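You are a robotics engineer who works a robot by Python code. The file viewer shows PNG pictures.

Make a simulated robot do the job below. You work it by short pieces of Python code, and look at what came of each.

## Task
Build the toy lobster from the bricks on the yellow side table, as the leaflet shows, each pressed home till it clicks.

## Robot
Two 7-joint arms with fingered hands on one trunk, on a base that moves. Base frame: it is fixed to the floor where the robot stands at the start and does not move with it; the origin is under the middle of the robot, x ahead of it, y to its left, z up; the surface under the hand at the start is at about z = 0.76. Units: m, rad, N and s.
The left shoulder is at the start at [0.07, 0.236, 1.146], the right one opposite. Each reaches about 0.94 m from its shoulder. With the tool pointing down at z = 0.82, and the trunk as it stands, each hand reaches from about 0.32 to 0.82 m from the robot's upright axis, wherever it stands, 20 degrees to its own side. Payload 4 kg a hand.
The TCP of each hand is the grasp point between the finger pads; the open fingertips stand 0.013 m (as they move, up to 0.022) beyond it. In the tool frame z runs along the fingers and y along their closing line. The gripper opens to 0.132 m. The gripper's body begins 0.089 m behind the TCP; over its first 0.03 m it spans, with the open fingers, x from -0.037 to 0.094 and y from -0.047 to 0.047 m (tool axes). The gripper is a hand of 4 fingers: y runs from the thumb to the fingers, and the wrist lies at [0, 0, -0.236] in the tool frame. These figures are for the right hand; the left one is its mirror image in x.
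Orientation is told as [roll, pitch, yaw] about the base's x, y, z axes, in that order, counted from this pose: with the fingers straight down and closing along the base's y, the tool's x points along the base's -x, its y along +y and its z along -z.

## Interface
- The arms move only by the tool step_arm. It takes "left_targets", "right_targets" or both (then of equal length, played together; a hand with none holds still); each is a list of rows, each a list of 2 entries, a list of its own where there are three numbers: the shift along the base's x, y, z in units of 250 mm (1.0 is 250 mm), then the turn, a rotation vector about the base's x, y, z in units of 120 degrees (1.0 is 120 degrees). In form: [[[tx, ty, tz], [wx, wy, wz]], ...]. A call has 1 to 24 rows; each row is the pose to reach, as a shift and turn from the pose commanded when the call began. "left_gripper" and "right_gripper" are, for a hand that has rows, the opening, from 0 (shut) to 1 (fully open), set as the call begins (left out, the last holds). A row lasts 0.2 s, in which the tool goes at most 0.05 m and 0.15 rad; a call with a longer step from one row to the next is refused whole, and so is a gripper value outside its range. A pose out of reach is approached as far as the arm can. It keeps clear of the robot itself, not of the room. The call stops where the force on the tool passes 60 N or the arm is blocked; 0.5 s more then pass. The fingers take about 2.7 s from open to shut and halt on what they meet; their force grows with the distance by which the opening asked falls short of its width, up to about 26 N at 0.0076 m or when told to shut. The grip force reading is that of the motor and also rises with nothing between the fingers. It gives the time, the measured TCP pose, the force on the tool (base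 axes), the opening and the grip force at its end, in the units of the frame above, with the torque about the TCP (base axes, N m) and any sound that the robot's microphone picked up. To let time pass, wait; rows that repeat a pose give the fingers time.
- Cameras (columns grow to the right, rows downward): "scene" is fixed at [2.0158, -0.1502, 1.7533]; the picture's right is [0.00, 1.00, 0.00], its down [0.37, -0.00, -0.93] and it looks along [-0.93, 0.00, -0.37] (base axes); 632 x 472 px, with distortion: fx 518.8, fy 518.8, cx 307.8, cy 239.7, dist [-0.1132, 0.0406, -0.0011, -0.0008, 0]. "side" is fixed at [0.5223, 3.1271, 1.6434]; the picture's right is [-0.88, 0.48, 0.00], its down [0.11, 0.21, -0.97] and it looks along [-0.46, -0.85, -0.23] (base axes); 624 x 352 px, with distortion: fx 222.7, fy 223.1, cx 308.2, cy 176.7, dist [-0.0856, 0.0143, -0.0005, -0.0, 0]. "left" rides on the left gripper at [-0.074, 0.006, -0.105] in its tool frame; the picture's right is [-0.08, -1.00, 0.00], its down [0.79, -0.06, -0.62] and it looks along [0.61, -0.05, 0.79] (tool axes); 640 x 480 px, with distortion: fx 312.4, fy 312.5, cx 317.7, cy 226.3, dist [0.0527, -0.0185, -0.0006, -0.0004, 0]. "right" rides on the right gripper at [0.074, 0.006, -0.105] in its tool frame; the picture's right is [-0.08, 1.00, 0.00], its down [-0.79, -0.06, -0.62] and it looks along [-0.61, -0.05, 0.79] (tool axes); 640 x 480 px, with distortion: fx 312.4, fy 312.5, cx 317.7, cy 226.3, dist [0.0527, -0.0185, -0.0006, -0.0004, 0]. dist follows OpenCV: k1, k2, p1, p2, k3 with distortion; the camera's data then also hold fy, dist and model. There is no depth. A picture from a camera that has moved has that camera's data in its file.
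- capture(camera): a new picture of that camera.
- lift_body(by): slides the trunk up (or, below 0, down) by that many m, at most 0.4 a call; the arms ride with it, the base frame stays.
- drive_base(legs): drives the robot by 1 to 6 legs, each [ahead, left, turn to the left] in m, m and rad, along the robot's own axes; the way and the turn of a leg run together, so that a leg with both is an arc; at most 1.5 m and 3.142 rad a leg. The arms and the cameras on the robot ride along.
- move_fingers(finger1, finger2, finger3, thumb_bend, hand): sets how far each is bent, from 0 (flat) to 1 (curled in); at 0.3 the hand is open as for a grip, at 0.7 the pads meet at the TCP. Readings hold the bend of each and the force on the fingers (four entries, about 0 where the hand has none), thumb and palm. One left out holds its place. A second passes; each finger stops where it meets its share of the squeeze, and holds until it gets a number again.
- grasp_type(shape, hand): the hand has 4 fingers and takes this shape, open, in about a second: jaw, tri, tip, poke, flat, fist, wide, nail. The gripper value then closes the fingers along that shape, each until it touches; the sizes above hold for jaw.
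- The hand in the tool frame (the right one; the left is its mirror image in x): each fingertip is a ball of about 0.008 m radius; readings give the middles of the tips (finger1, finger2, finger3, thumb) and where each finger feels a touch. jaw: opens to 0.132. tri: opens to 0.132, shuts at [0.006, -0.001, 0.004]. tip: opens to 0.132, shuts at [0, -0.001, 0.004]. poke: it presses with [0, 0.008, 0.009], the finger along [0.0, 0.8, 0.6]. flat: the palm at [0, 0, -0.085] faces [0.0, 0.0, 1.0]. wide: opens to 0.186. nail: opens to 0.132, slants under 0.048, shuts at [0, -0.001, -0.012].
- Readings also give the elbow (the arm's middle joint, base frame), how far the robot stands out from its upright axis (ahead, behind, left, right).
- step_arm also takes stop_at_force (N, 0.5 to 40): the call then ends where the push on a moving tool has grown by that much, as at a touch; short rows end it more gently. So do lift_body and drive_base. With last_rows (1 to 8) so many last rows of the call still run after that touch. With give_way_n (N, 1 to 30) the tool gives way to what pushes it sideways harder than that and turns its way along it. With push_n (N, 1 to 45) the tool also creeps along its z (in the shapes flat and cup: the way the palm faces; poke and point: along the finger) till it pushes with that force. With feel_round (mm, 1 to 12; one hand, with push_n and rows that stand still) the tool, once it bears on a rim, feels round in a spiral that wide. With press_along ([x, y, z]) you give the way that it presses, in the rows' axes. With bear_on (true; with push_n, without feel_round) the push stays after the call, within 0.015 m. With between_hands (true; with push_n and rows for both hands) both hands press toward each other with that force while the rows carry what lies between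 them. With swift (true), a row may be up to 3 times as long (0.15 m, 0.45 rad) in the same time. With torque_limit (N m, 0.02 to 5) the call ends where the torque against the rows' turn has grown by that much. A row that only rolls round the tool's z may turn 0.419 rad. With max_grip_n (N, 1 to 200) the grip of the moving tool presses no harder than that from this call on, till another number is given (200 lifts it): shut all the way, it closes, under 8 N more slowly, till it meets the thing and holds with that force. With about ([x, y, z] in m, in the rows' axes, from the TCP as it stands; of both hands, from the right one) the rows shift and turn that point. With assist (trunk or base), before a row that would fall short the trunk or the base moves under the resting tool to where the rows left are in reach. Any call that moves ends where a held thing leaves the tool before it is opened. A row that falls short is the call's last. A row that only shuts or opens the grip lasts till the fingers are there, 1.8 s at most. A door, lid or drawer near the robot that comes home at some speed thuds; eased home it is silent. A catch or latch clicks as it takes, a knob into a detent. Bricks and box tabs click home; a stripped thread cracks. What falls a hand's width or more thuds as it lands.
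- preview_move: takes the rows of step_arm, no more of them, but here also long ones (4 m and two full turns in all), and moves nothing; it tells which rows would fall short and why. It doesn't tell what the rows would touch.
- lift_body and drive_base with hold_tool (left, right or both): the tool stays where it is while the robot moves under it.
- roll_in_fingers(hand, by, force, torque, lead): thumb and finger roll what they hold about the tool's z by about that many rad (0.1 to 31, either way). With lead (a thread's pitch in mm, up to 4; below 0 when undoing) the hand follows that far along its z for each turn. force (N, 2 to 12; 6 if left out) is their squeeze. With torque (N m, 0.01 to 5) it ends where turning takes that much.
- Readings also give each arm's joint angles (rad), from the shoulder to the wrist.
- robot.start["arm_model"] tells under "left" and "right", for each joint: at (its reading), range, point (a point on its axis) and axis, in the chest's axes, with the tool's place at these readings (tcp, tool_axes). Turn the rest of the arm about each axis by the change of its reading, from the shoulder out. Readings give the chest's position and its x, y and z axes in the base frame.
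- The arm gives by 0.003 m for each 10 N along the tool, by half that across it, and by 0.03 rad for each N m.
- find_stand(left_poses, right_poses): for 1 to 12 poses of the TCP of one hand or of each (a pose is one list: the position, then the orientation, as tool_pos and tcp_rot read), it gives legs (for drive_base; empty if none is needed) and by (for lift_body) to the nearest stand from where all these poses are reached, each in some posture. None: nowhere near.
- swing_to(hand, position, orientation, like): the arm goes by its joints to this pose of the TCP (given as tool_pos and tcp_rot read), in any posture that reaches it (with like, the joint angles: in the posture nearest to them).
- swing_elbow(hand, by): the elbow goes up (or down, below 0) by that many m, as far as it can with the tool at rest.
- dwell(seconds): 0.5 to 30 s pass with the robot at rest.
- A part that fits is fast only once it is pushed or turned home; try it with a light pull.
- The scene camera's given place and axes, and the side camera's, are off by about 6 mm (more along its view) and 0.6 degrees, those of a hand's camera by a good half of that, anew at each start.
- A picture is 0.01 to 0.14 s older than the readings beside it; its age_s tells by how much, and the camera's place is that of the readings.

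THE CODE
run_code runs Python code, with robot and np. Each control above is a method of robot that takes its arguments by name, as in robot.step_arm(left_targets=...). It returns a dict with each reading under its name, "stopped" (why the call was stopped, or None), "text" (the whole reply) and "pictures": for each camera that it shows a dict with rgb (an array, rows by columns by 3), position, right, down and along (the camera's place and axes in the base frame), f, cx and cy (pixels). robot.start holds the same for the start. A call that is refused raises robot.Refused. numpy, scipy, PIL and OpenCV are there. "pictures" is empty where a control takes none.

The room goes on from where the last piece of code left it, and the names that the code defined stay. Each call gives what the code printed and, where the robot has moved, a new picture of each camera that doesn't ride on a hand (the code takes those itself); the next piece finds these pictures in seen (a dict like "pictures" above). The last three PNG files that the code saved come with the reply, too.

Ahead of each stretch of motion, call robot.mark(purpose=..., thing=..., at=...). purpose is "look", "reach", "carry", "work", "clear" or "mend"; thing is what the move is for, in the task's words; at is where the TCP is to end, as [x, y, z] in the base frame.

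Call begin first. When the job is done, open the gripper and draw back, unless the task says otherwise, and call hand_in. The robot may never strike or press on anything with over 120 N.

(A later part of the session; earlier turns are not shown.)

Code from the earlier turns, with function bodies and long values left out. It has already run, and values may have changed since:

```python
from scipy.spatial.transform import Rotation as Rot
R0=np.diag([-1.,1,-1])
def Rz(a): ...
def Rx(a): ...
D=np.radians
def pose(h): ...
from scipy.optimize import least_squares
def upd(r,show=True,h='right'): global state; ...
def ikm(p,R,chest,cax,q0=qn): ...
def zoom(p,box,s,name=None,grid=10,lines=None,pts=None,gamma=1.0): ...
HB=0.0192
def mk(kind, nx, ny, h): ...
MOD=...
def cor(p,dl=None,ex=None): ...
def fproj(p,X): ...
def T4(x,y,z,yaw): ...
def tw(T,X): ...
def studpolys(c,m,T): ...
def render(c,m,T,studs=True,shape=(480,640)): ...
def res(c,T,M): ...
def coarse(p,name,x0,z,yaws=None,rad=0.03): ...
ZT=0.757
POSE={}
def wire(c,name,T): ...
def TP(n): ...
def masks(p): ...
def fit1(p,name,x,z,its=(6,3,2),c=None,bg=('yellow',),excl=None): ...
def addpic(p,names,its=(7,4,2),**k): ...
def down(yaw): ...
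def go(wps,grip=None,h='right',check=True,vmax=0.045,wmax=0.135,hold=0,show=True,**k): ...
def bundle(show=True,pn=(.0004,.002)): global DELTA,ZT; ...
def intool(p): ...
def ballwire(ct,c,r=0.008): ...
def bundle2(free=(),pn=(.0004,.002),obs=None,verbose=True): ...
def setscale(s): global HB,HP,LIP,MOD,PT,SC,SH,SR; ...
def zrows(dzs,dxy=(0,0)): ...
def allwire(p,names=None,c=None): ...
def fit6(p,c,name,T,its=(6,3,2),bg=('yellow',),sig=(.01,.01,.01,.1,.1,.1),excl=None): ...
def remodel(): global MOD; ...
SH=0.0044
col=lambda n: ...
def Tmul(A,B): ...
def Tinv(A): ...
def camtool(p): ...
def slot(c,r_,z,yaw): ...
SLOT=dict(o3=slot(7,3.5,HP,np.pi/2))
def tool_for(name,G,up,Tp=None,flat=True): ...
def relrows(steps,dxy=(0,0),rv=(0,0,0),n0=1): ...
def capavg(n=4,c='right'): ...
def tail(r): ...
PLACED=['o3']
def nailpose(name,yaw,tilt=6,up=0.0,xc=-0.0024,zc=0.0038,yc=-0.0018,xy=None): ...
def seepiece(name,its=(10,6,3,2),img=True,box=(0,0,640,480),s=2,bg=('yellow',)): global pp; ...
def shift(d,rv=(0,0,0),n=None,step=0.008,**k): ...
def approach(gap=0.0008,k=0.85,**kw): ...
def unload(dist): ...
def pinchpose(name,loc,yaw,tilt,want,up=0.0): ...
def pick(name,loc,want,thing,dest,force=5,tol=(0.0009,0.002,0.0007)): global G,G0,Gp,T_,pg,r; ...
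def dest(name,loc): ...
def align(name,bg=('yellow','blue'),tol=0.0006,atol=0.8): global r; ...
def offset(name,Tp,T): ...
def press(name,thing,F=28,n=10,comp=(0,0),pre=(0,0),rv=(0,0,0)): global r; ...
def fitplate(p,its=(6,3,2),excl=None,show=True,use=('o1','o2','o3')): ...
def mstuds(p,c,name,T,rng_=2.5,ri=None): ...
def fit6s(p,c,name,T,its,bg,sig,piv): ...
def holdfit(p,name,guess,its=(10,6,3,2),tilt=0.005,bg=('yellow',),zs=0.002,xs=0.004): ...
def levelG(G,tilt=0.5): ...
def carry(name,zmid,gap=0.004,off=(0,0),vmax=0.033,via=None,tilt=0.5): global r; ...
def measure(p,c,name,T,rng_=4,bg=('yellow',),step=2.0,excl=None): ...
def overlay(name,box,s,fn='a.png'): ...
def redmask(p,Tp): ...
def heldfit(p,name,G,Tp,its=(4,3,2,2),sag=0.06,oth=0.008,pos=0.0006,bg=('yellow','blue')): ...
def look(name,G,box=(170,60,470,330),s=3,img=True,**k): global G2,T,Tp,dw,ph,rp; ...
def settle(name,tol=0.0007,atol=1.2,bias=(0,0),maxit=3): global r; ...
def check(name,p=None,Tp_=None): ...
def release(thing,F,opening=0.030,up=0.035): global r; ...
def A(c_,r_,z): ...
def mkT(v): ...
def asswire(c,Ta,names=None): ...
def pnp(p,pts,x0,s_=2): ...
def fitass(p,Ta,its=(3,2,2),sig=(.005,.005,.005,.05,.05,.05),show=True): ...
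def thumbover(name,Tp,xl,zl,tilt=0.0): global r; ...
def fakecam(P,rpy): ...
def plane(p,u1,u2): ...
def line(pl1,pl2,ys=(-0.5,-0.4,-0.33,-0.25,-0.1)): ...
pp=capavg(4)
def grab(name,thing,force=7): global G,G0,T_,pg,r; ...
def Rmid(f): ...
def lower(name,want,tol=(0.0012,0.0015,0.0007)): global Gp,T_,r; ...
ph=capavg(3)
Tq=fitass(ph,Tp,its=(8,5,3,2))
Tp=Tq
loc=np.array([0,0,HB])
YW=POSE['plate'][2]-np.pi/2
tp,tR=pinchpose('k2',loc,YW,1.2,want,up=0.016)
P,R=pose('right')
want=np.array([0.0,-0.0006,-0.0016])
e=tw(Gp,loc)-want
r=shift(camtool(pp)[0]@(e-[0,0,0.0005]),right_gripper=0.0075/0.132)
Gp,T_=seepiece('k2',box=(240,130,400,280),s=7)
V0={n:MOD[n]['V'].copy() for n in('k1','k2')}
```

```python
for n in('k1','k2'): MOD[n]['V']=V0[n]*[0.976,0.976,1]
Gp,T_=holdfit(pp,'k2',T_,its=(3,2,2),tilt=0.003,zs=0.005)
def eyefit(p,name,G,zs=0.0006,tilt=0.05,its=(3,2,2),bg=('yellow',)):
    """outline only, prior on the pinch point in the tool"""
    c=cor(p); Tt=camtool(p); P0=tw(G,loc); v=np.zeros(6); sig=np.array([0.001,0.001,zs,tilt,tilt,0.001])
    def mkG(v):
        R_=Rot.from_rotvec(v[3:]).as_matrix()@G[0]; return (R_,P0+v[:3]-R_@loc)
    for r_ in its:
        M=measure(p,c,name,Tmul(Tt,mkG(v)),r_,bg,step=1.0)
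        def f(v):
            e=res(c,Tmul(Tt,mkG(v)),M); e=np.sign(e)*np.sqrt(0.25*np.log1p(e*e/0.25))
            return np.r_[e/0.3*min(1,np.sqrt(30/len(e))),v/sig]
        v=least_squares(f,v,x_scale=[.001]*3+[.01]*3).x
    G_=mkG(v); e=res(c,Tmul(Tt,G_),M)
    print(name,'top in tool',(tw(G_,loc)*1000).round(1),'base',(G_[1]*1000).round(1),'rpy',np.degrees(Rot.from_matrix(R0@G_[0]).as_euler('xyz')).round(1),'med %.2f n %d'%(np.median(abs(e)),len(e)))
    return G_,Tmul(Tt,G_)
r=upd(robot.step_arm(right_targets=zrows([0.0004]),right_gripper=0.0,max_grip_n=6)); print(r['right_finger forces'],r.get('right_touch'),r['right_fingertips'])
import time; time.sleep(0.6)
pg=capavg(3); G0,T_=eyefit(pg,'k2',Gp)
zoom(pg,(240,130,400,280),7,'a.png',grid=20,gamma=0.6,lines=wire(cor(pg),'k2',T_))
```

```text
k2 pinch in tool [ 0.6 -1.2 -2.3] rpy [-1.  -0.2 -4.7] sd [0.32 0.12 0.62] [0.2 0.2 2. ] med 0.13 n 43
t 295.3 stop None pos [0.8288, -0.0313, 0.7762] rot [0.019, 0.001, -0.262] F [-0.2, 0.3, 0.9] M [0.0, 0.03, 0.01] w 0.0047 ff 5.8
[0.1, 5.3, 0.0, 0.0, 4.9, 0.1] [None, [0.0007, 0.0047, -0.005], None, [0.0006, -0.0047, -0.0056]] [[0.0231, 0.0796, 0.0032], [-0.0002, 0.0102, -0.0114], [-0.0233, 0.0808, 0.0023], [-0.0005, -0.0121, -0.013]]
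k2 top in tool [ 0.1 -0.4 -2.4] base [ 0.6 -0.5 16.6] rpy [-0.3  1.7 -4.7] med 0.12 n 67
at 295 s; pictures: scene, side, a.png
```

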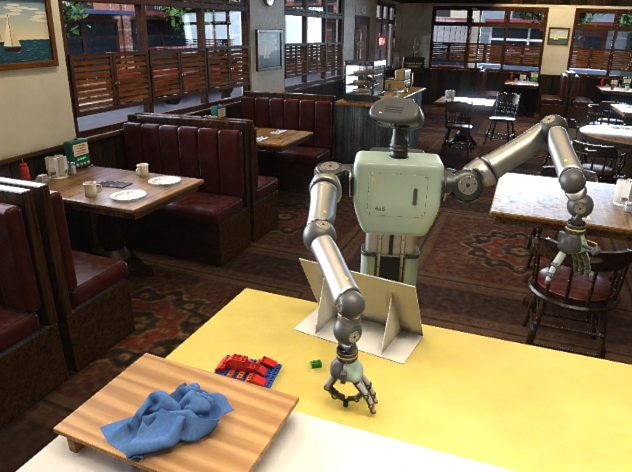

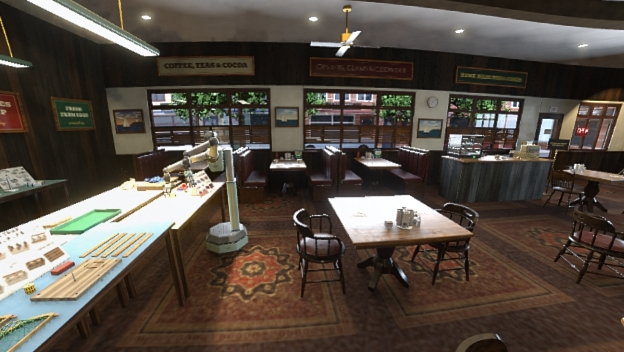

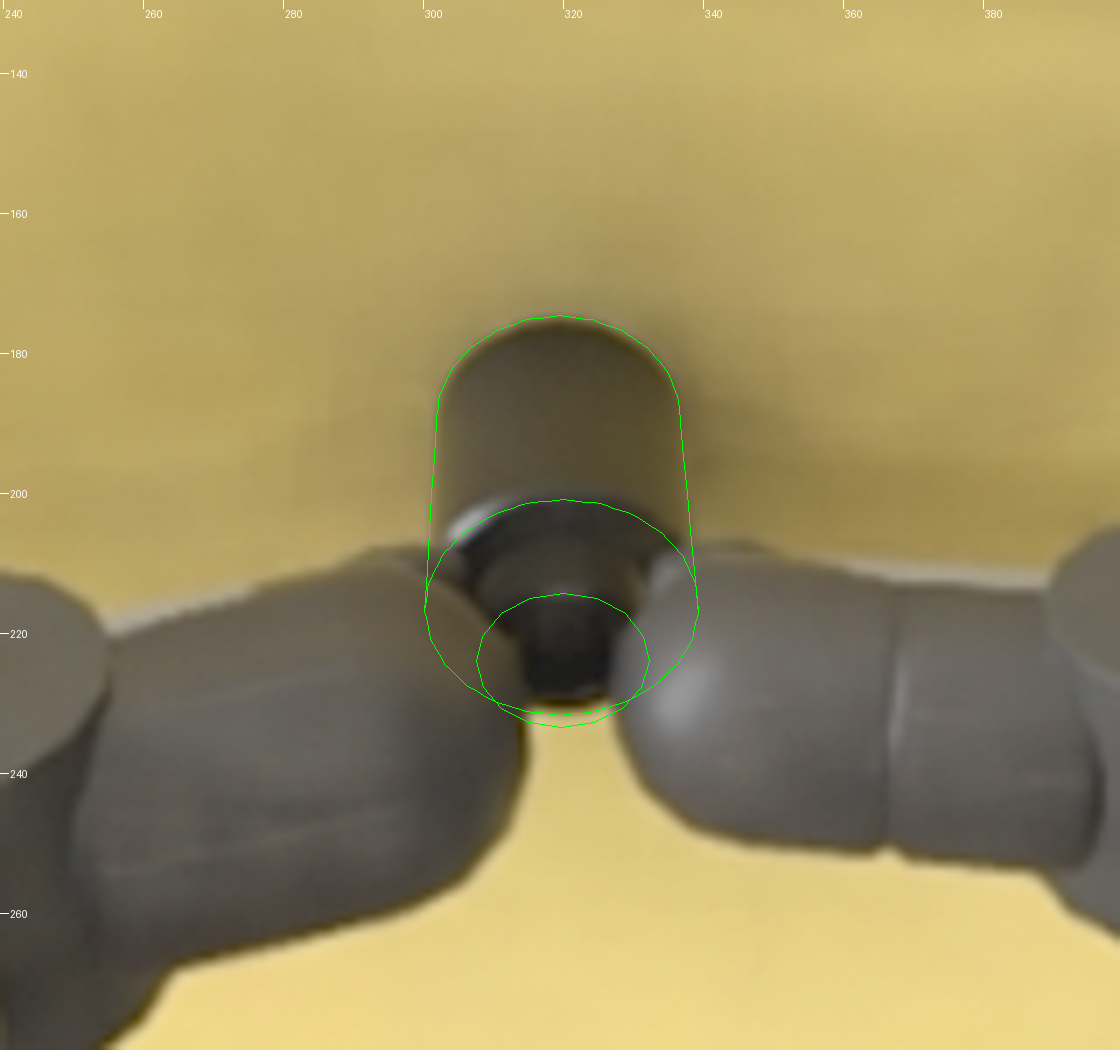

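```python
robot.mark(purpose='carry',thing='black round eye',at=dest('k2',loc))
G=(R0@Rx(D(-0.6))@Rz(np.pi/2),np.array([0.0006,-0.0005,0.0166]))
P,R=pose('right'); Tsl=Tmul(TP('plate'),SLOT['k2']); tR=Rz(YW)@Rx(D(0.6))@R0; tp=Tsl[1]+[0,0,SH+0.005]-tR@G[1]; print(tp)
wps=[(P+[0,0,0.010],R),(np.r_[P[:2]+(tp[:2]-P[:2])*0.2,0.822],tR),(np.r_[P[:2]+(tp[:2]-P[:2])*0.97,0.828],tR),(tp,tR)]
r=go(wps,vmax=0.028); print(r['right_finger forces'],r.get('right_touch'),r['right_fingertips'])
POSE['k2_0']=POSE.pop('k2')
ph=capavg(4); Tp,_=fitplate(ph); Tq=fitass(ph,Tp)
zoom(ph,(220,110,420,290),6,'b.png',grid=20,gamma=0.6)
G2,T=eyefit(ph,'k2',G,bg=('yellow','blue','red','orange')); dw,rp=offset('k2',Tp,T); offset('k2',Tq,T)
overlay('k2',(220,110,420,290),6)
```

```text
[ 0.686  -0.3111  0.8174]
t 299.2 stop None pos [0.6867, -0.3122, 0.8189] rot [0.015, 0.0, -0.269] F [0.0, -0.7, -0.2] M [0.0, 0.0, 0.0] w 0.0044 ff 5.9
[0.0, 4.4, 0.0, 0.1, 4.4, 0.0] [None, [0.0016, 0.0041, -0.0035], None, [0.0004, -0.0058, -0.0038]] [[0.0228, 0.0772, 0.0044], [0.0, 0.0098, -0.0115], [-0.023, 0.0783, 0.0026], [-0.0005, -0.0121, -0.013]]
plate [ 0.6709 -0.3306  0.761 ] [-0.08 -0.16 74.66] sd [0.04 0.04 0.08] med 0.13 n 271
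assembly [ 0.6707 -0.3304  0.7607] [-0.23  0.01 74.86] med 0.24 n 518
k2 top in tool [ 0.9 -0.4 -2. ] base [ 0.3 -0.5 17. ] rpy [-1.7  0.2 90. ] med 0.15 n 28
k2 off slot: pinch [-0.98 -0.41  9.74] base [-0.79 -0.97  9.75] low 9.5 rpy [-1.68 -0.57  0.  ]
k2 off slot: pinch [-1.27 -0.88 10.01] base [-1.02 -1.39 10.02] low 9.8 rpy [-1.54 -0.73  0.  ]
at 299 s; pictures: scene, side, b.png, a.png
```

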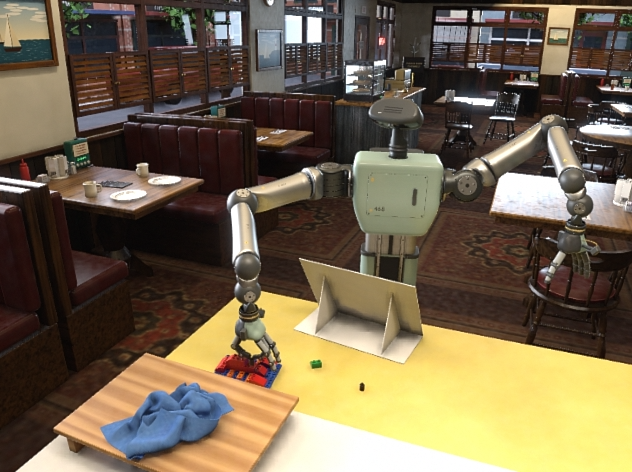

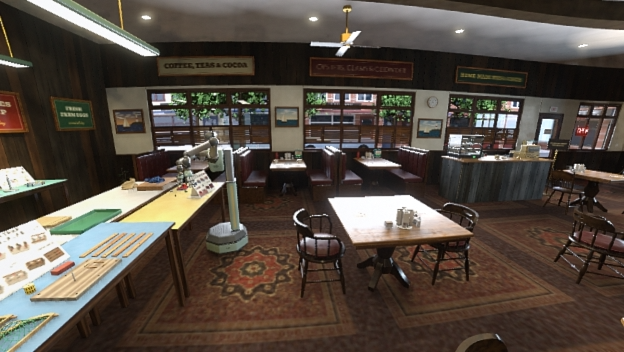

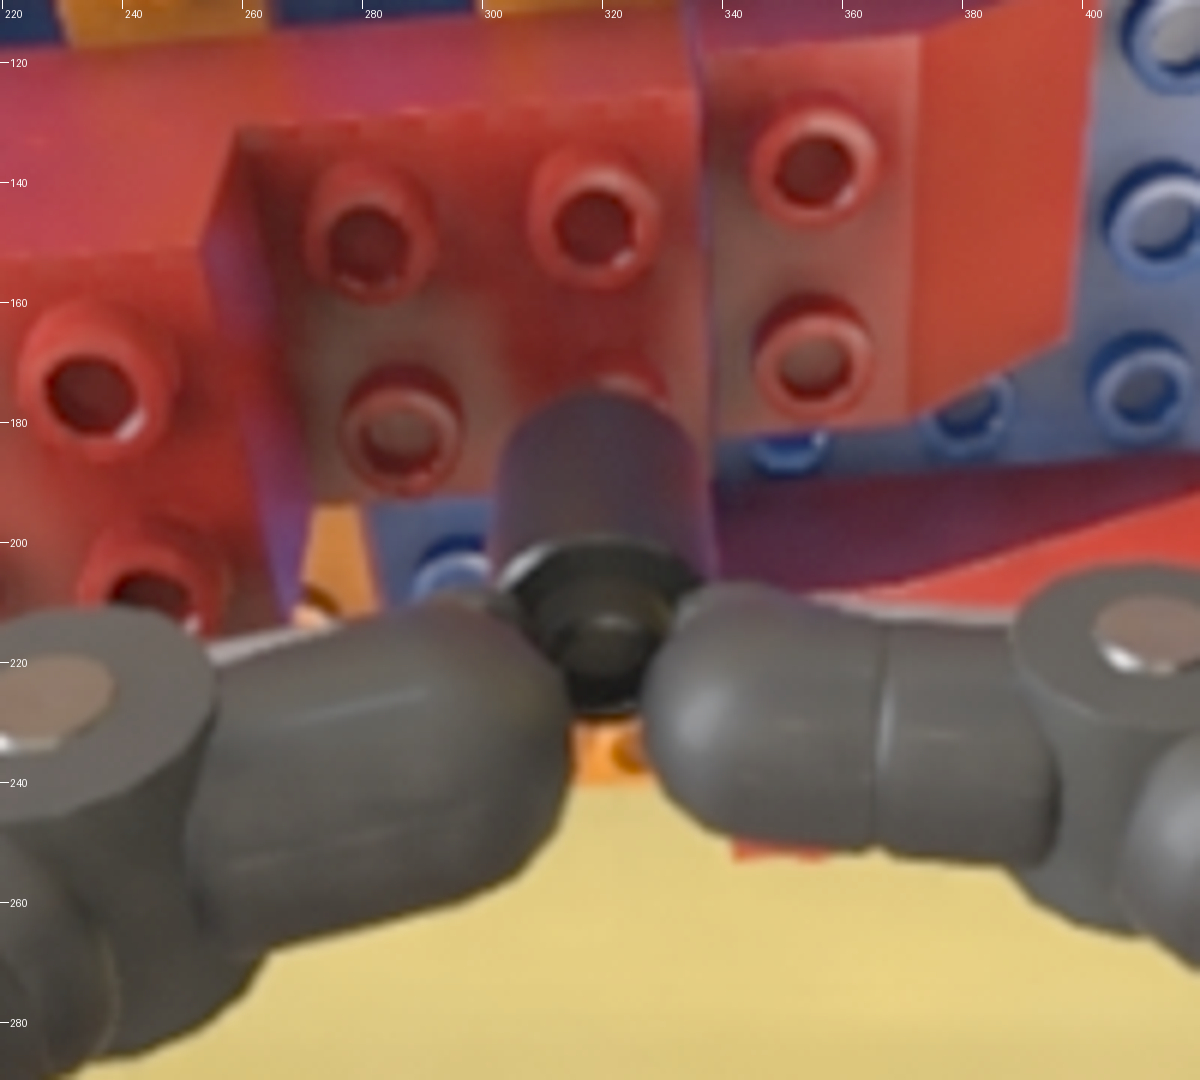

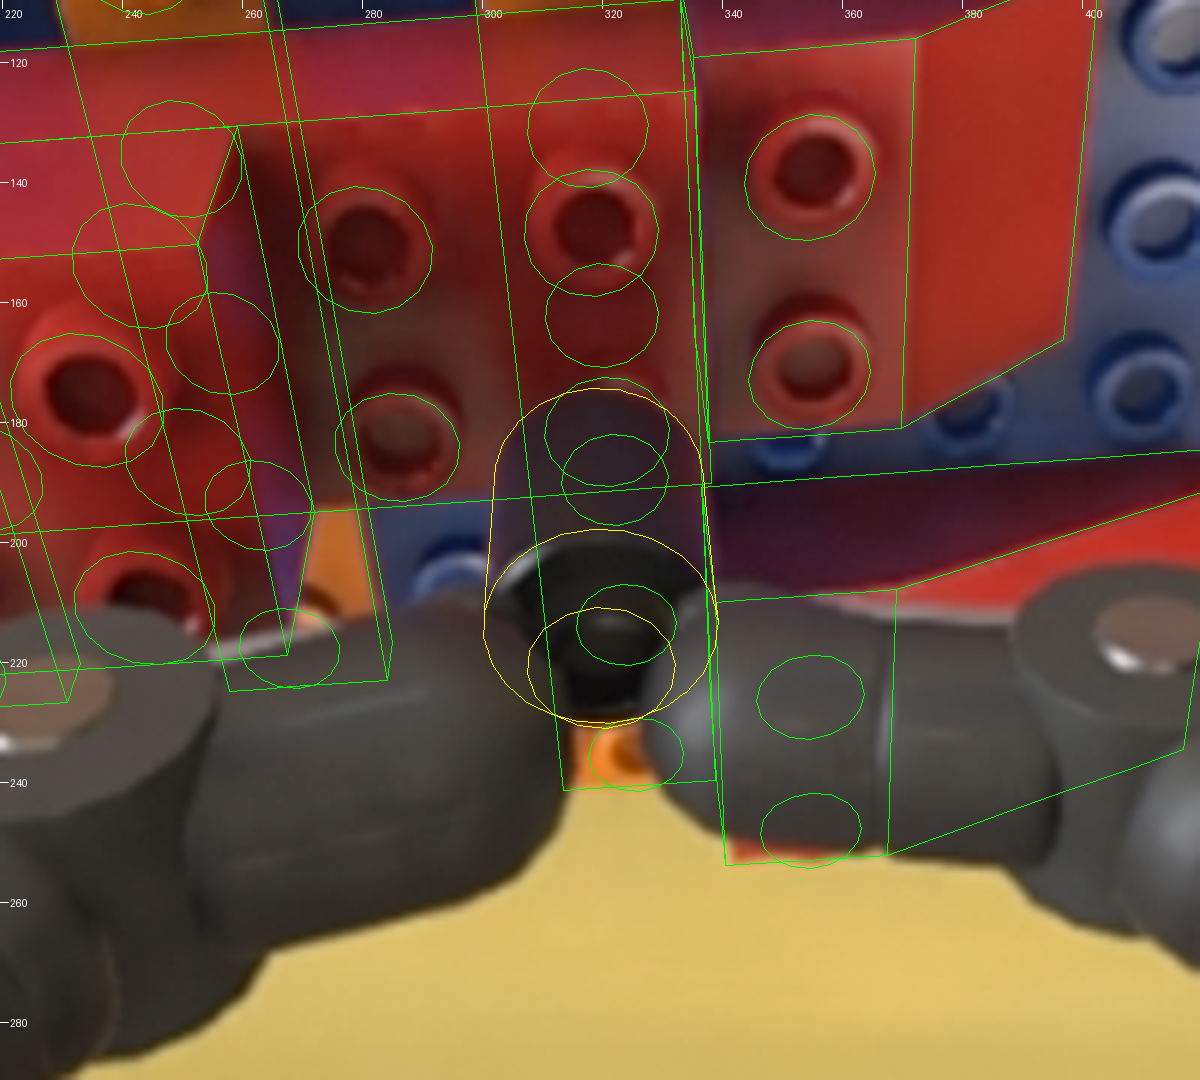

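```python
av=Tp[0][:,0]; bv=Tp[0][:,1]
def eyeoff(name,Tp,T):
    Ts=Tmul(Tp,SLOT[name]); q=tw(Tinv(Ts),T[1]); t=tw(Tinv(Ts),tw(T,loc))-loc
    print(name,'base off',(q*1000).round(2),'top off',(t*1000).round(2)); return Ts[0]@(0.7*q+0.3*t)
d=eyeoff('k2',Tp,T)
r=shift(-d+[0,0,SH+0.0007],step=0.004)
ph=capavg(4); Tp,_=fitplate(ph)
G2,T=eyefit(ph,'k2',G,bg=('yellow','blue','red','orange')); d=eyeoff('k2',Tp,T)
c=cor(ph); zoom(ph,(250,120,390,260),8,'a.png',grid=20,gamma=0.6,lines=[(l,(255,255,0)) for l in wire(c,'k2',T)]+wire(c,'b26',Tmul(Tp,SLOT['b26'])))
```

```text
k2 base off [-0.79 -0.97  9.75] top off [-0.98 -0.41  9.74]
t 300.0 stop None pos [0.6871, -0.3085, 0.814] rot [0.015, 0.0, -0.269] F [0.7, 0.3, -0.7] M [-0.01, 0.01, -0.01] w 0.0042 ff 6.6
plate [ 0.6712 -0.3293  0.7612] [-0.02 -0.05 74.56] sd [0.04 0.04 0.07] med 0.13 n 261
k2 top in tool [ 0.9  0.4 -2.4] base [ 1.3 -0.5 16.6] rpy [ 1.3  2.8 90. ] med 0.14 n 17
k2 base off [1.25 0.42 5.31] top off [ 1.91 -0.    5.3 ]
at 300 s; pictures: scene, side, a.png
```

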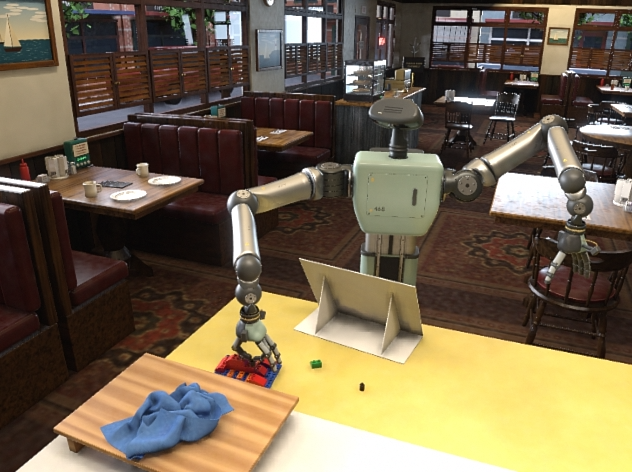

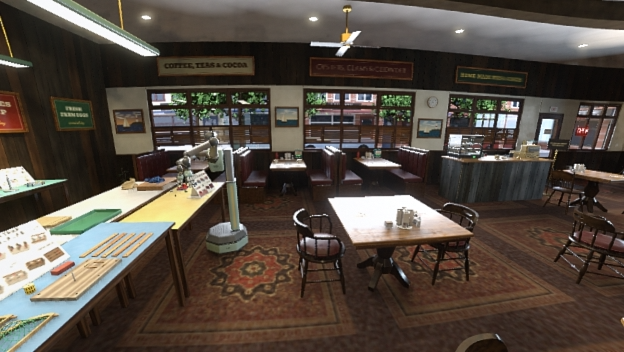

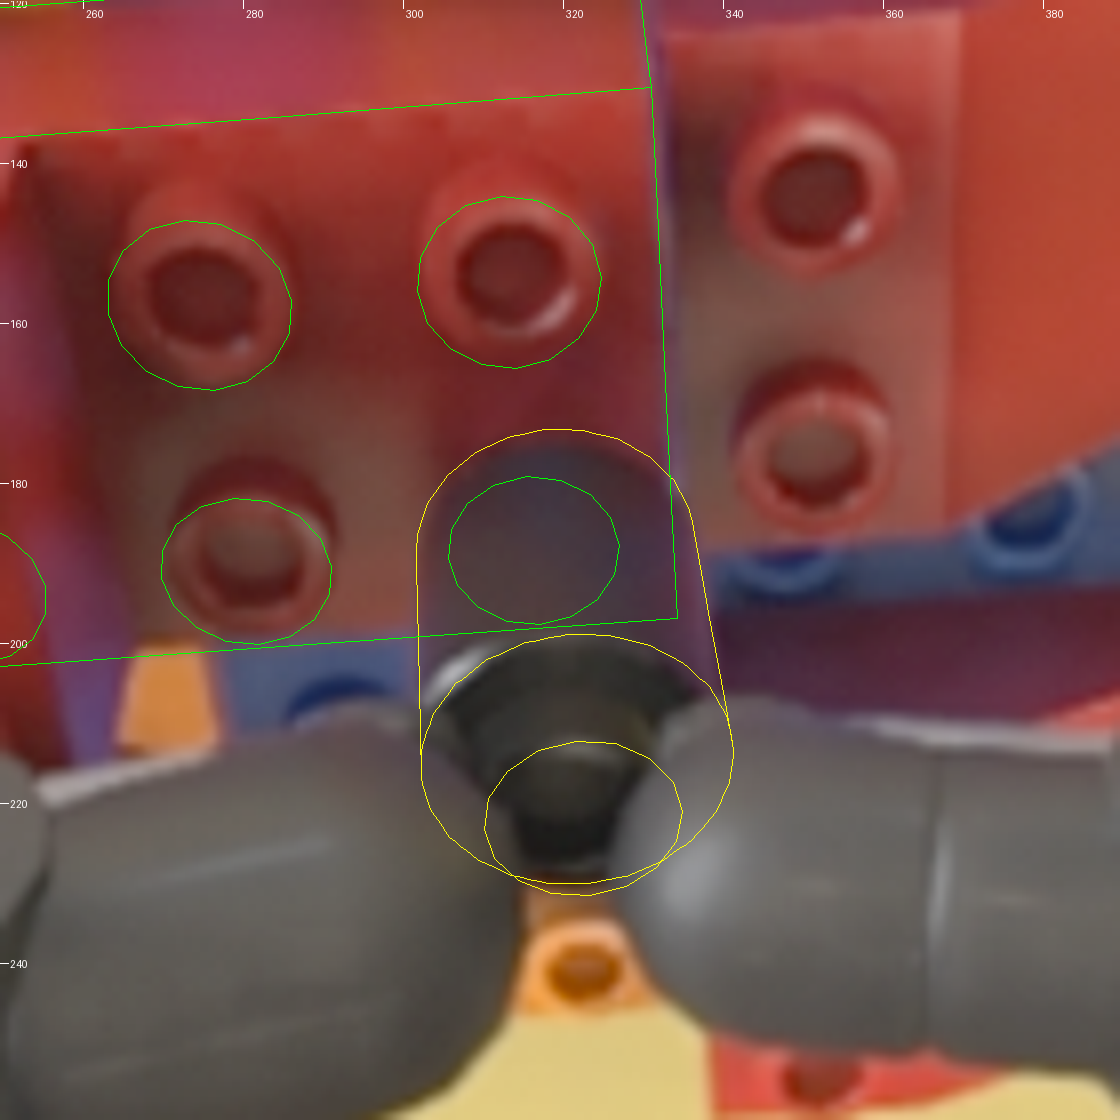

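```python
G=(G[0],np.array([0.0005,-0.0005,0.0168]))
def eyelook(name):
    global ph,Tp,T,d
    ph=capavg(4); Tp,_=fitplate(ph); T=Tmul(camtool(ph),G); d=eyeoff(name,Tp,T)
    c=cor(ph); zoom(ph,(250,120,390,260),8,'a.png',grid=20,gamma=0.6,lines=[(l,(255,255,0)) for l in wire(c,name,T)]+wire(c,'b26',Tmul(Tp,SLOT['b26'])))
T=Tmul(camtool(ph),G); d=eyeoff('k2',Tp,T)
r=shift(-d*[0.85,0.85,1]+[0,0,SH+0.0005],step=0.004)
eyelook('k2')
```

```text
k2 base off [ 1.28 -0.41  5.07] top off [ 1.19 -0.42  5.07]
t 300.4 stop None pos [0.6858, -0.3085, 0.812] rot [0.015, 0.0, -0.27] F [0.7, -0.1, 0.2] M [-0.02, 0.02, -0.01] w 0.0042 ff 6.3
plate [ 0.6715 -0.33    0.7611] [ 0.   -0.14 74.62] sd [0.04 0.04 0.07] med 0.12 n 270
k2 base off [ 0.37 -0.01  4.31] top off [ 0.29 -0.    4.31]
at 300 s; pictures: scene, side, a.png
```

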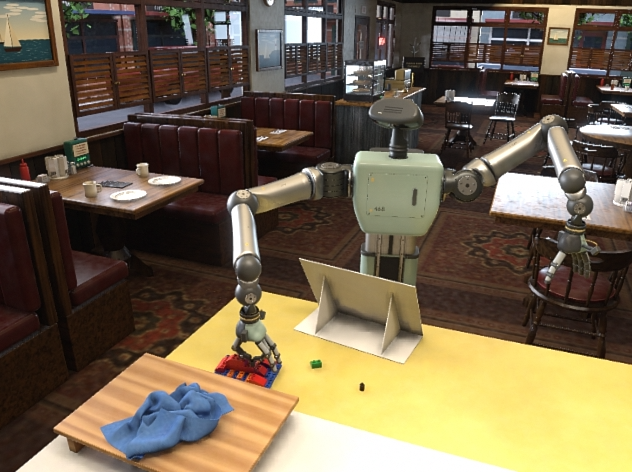

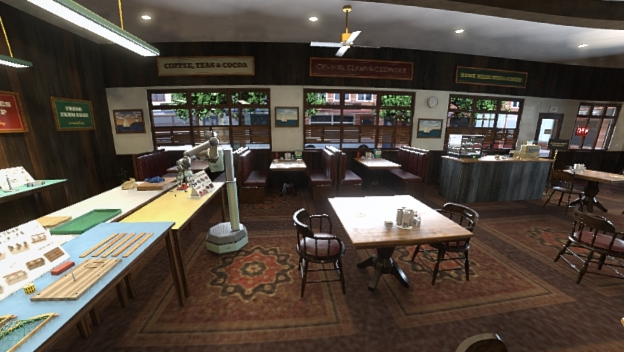

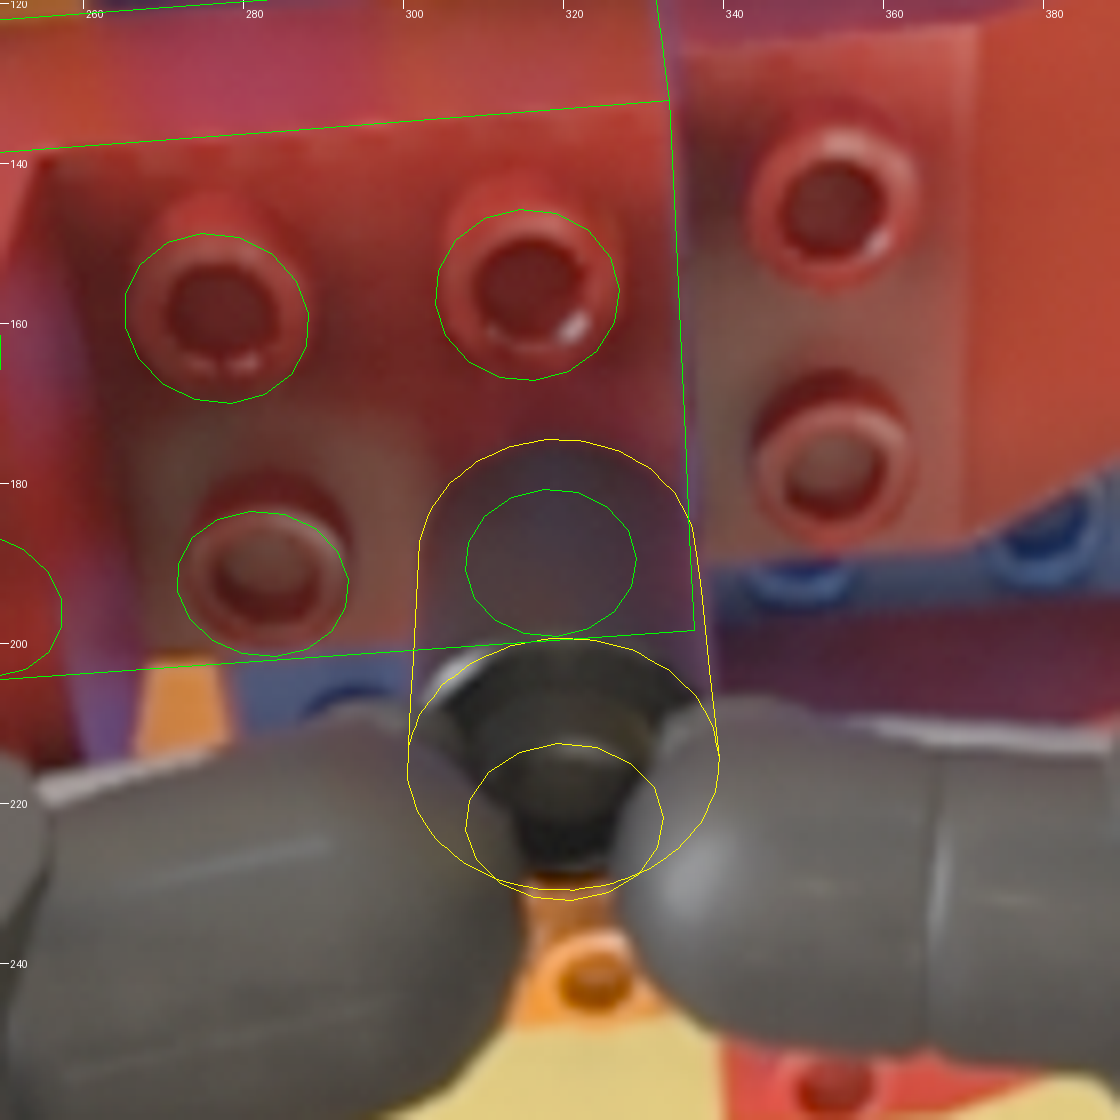

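```python
press('k2','black round eye',F=11,n=7,pre=(-av*0.0002)[:2])
print(r['right_fingertips'])
ph=capavg(4); Tp,_=fitplate(ph); T=Tmul(Tp,SLOT['k2']); print('slot top in tool',(tw(Tmul(Tinv(camtool(ph)),T),loc)*1000).round(1))
c=cor(ph); zoom(ph,(250,120,390,260),8,'a.png',grid=20,gamma=0.6,lines=[(l,(255,255,0)) for l in wire(c,'k2',T)])
```

```text
t 302.0 stop None pos [0.6851, -0.3105, 0.8085] rot [0.014, -0.002, -0.27] F [-2.6, 0.6, 10.3] M [-0.04, 0.02, -0.02] w 0.0062 ff 5.6
[0.0, 9.6, 0.1, 0.1, 10.6, 0.0] [None, [0.0015, 0.0037, -0.0066], None, [-0.0002, -0.0051, -0.0049]]
['heard: click']
[[0.0228, 0.0772, 0.0044], [0.0003, 0.0093, -0.0113], [-0.023, 0.0783, 0.0026], [-0.0005, -0.0121, -0.013]]
plate [ 0.6711 -0.3308  0.7607] [-0.01 -0.05 74.67] sd [0.04 0.04 0.06] med 0.14 n 250
slot top in tool [ 0.6 -0.3 -3.3]
at 302 s; pictures: scene, side, a.png
```

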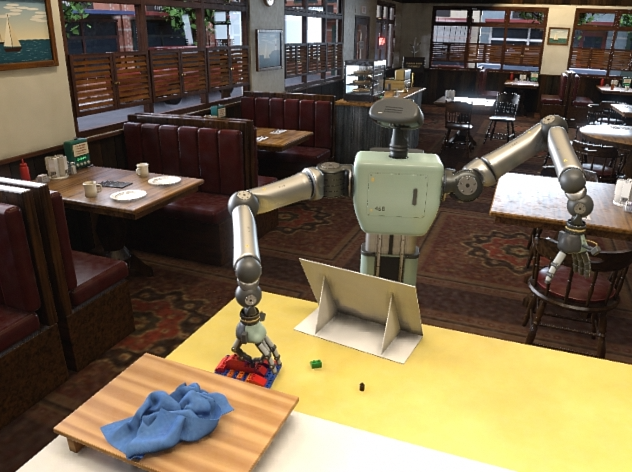

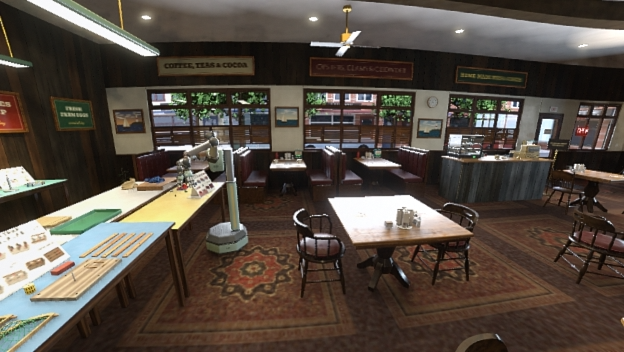

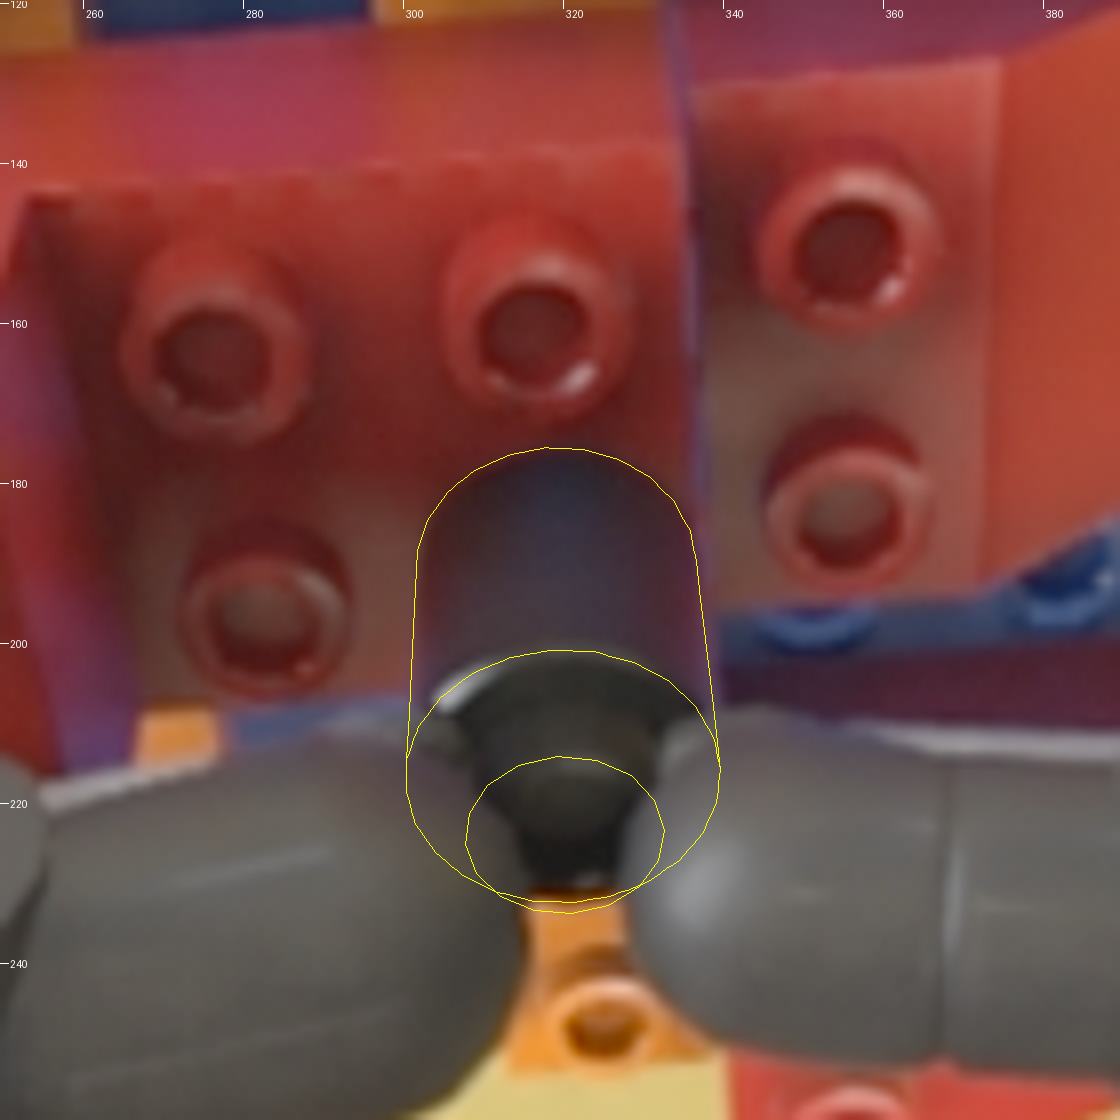

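```python
PLACED.append('k2')
P,R=pose('right'); robot.mark(purpose='clear',thing='black round eye',at=(P+[0,0,0.022]).tolist())
r=unload(0.0055); print(r['right_finger forces'],r.get('right_touch'))
r=upd(robot.step_arm(right_targets=zrows([0.0,0.002,0.009,0.018]),right_gripper=0.014/0.132)); print(r['right_finger forces'],r.get('right_touch'),r['right_fingertips'])
ph=capavg(3); Tq=fitass(ph,Tp,its=(8,5,3,2))
c=cor(ph); zoom(ph,(200,80,440,280),5,'b.png',grid=20,gamma=0.7,lines=[(l,(255,255,0)) for l in wire(c,'k2',Tmul(Tq,SLOT['k2']))])
assert max(r['right_finger forces'])<0.8 and abs(Tq[1][2]-ZT)<0.004
POSE['plate']=np.array([Tq[1][0],Tq[1][1],np.arctan2(Tq[0][1,0],Tq[0][0,0])])
name='k1'; want=np.array([0.0,-0.0006,-0.0020])
tp,tR=pinchpose('k1',loc,YW,1.0,want,up=0.015)
robot.mark(purpose='reach',thing='black round eye',at=(tp-[0,0,0.015]).round(4).tolist())
P,R=pose('right')
r=go([(np.r_[P[:2]+(tp[:2]-P[:2])*0.18,0.832],tR),(np.r_[P[:2]+(tp[:2]-P[:2])*0.94,0.810],tR),(tp,tR)],grip=0.008,vmax=0.038)
print(r['right_finger forces'],r.get('right_touch'),r['right_fingertips'],r['right_elbow'])
Gp,T_=seepiece('k1',box=(160,60,480,320),s=4)
```

```text
t 302.8 stop None pos [0.6857, -0.3105, 0.8083] rot [0.015, 0.0, -0.27] F [1.3, 1.1, 0.6] M [0.03, -0.04, 0.02] w 0.005 ff 6.3
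[0.1, 5.3, 0.0, 0.0, 4.8, 0.0] [None, [0.0012, 0.0037, -0.0056], None, [-0.0004, -0.0049, -0.0055]]
t 304.9 stop None pos [0.685, -0.3112, 0.8273] rot [0.015, 0.0, -0.27] F [-0.3, -0.4, -0.5] M [0.02, 0.04, -0.02] w 0.0147 ff 0.1
[0.0, 0.1, 0.0, 0.0, 0.0, 0.1] None [[0.0228, 0.1001, -0.0107], [0.0001, 0.0154, -0.0115], [-0.0235, 0.0975, -0.009], [0.0003, -0.017, -0.0126]]
assembly [ 0.6709 -0.3311  0.7608] [-0.13 -0.   74.81] med 0.27 n 586
t 307.6 stop None pos [0.7551, 0.0263, 0.7909] rot [0.014, 0.001, -0.27] F [-1.4, 0.1, 0.3] M [-0.04, -0.01, -0.01] w 0.0081 ff 0.0
[0.1, 0.0, 0.0, 0.1, 0.0, 0.1] None [[0.0226, 0.1023, -0.0111], [0.0001, 0.0123, -0.0113], [-0.0229, 0.103, -0.0119], [0.0, -0.014, -0.0136]] [0.5511, -0.163, 1.1905]
k1 pinch in tool [ 0.2 -3.  10.3] rpy [-0.9 -0.2 -5.8] sd [0.19 0.08 0.34] [0.1 0.2 2. ] med 0.15 n 58
k1 moved [-1.2 -0.6 -5.3]
at 308 s; pictures: scene, side, b.png, a.png
```

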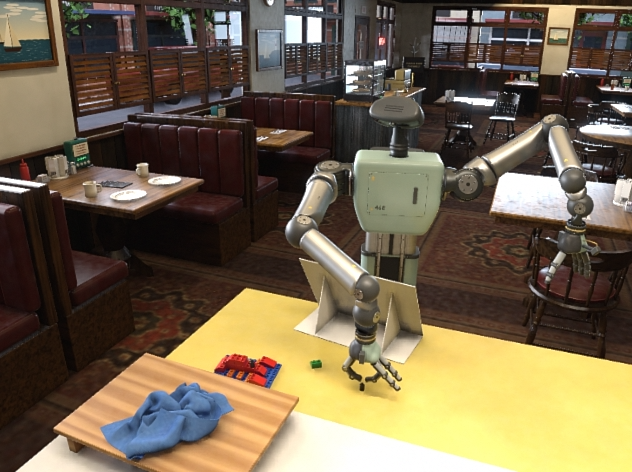

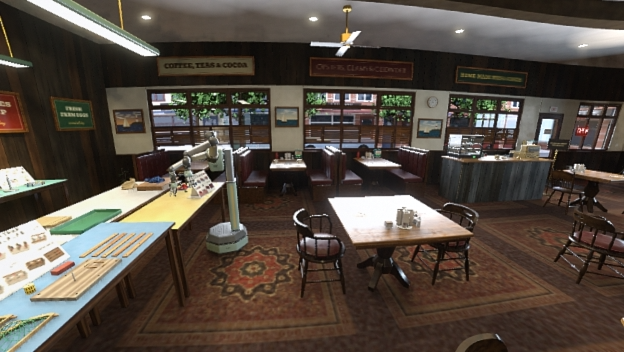

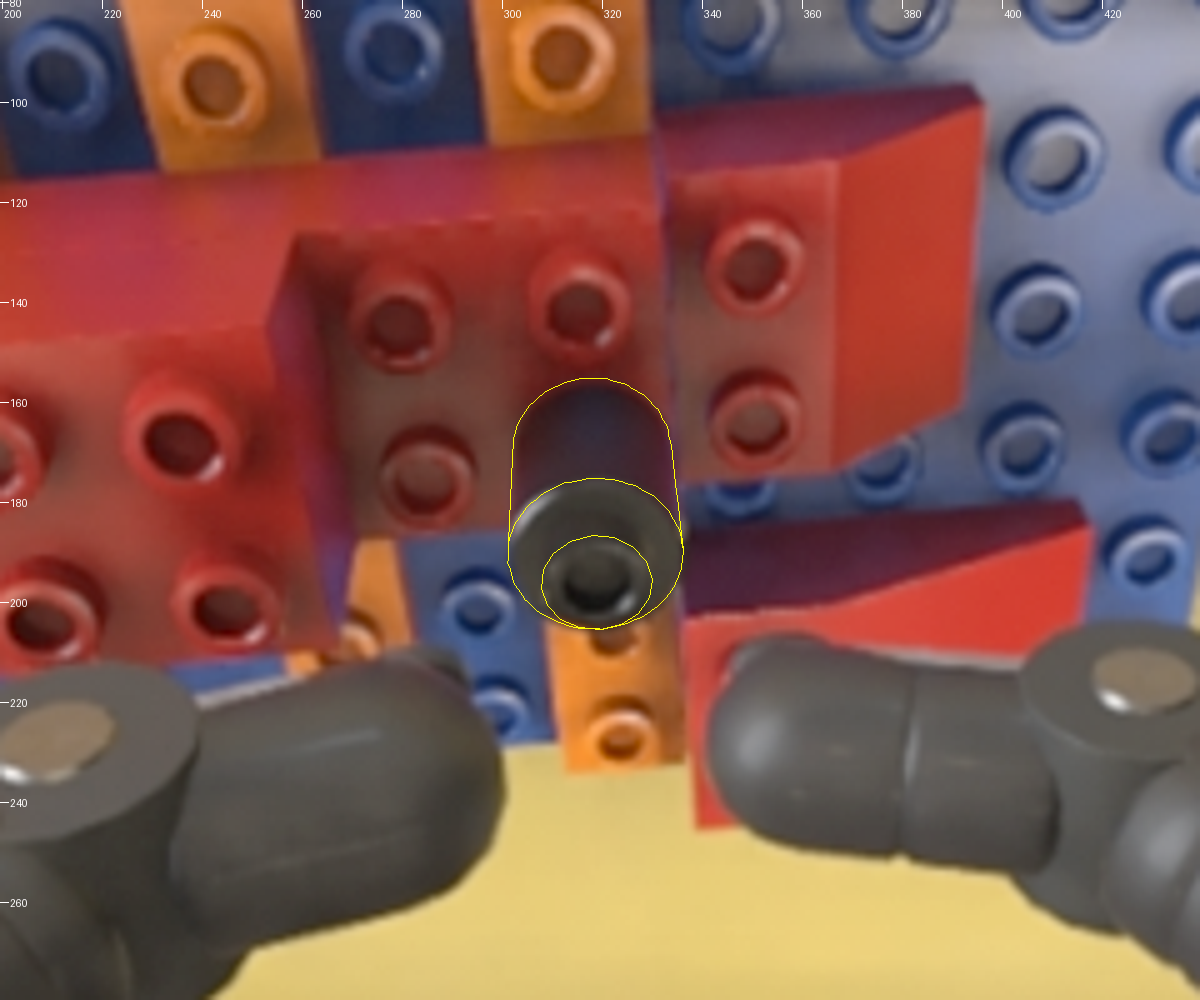

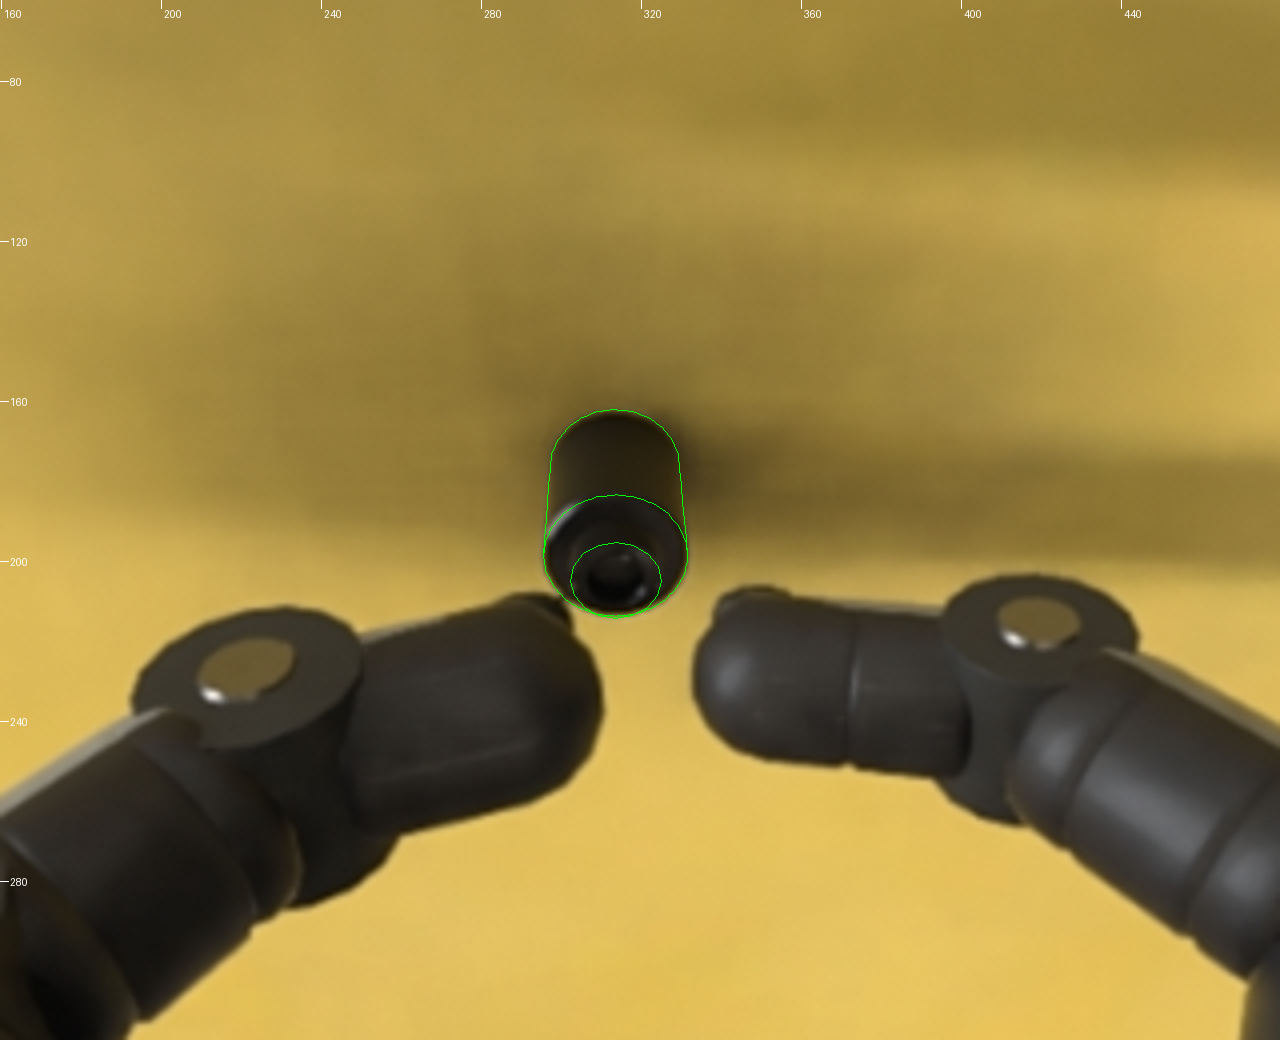

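```python
want=np.array([-0.0004,-0.0007,-0.0024])
e=tw(Gp,loc)-want
r=shift(camtool(pp)[0]@e); print(r['right_finger forces'],r.get('right_touch'),r['right_fingertips'])
Gp,T_=seepiece('k1',box=(240,130,400,280),s=7)
```

```text
t 309.0 stop None pos [0.7562, 0.0226, 0.7781] rot [0.015, 0.0, -0.27] F [-0.5, 0.0, -0.7] M [0.01, -0.02, 0.01] w 0.0081 ff 0.1
[0.0, 0.1, 0.0, 0.0, 0.0, 0.0] None [[0.0226, 0.1023, -0.0111], [0.0001, 0.0123, -0.0113], [-0.0229, 0.103, -0.0119], [0.0, -0.014, -0.0136]]
k1 pinch in tool [-0.8 -0.3  0.3] rpy [-0.9 -0.1 -3.1] sd [0.31 0.12 0.61] [0.2 0.2 2.2] med 0.08 n 30
k1 moved [ 1.1 -0.3  2.4]
at 309 s; pictures: scene, side, a.png
```

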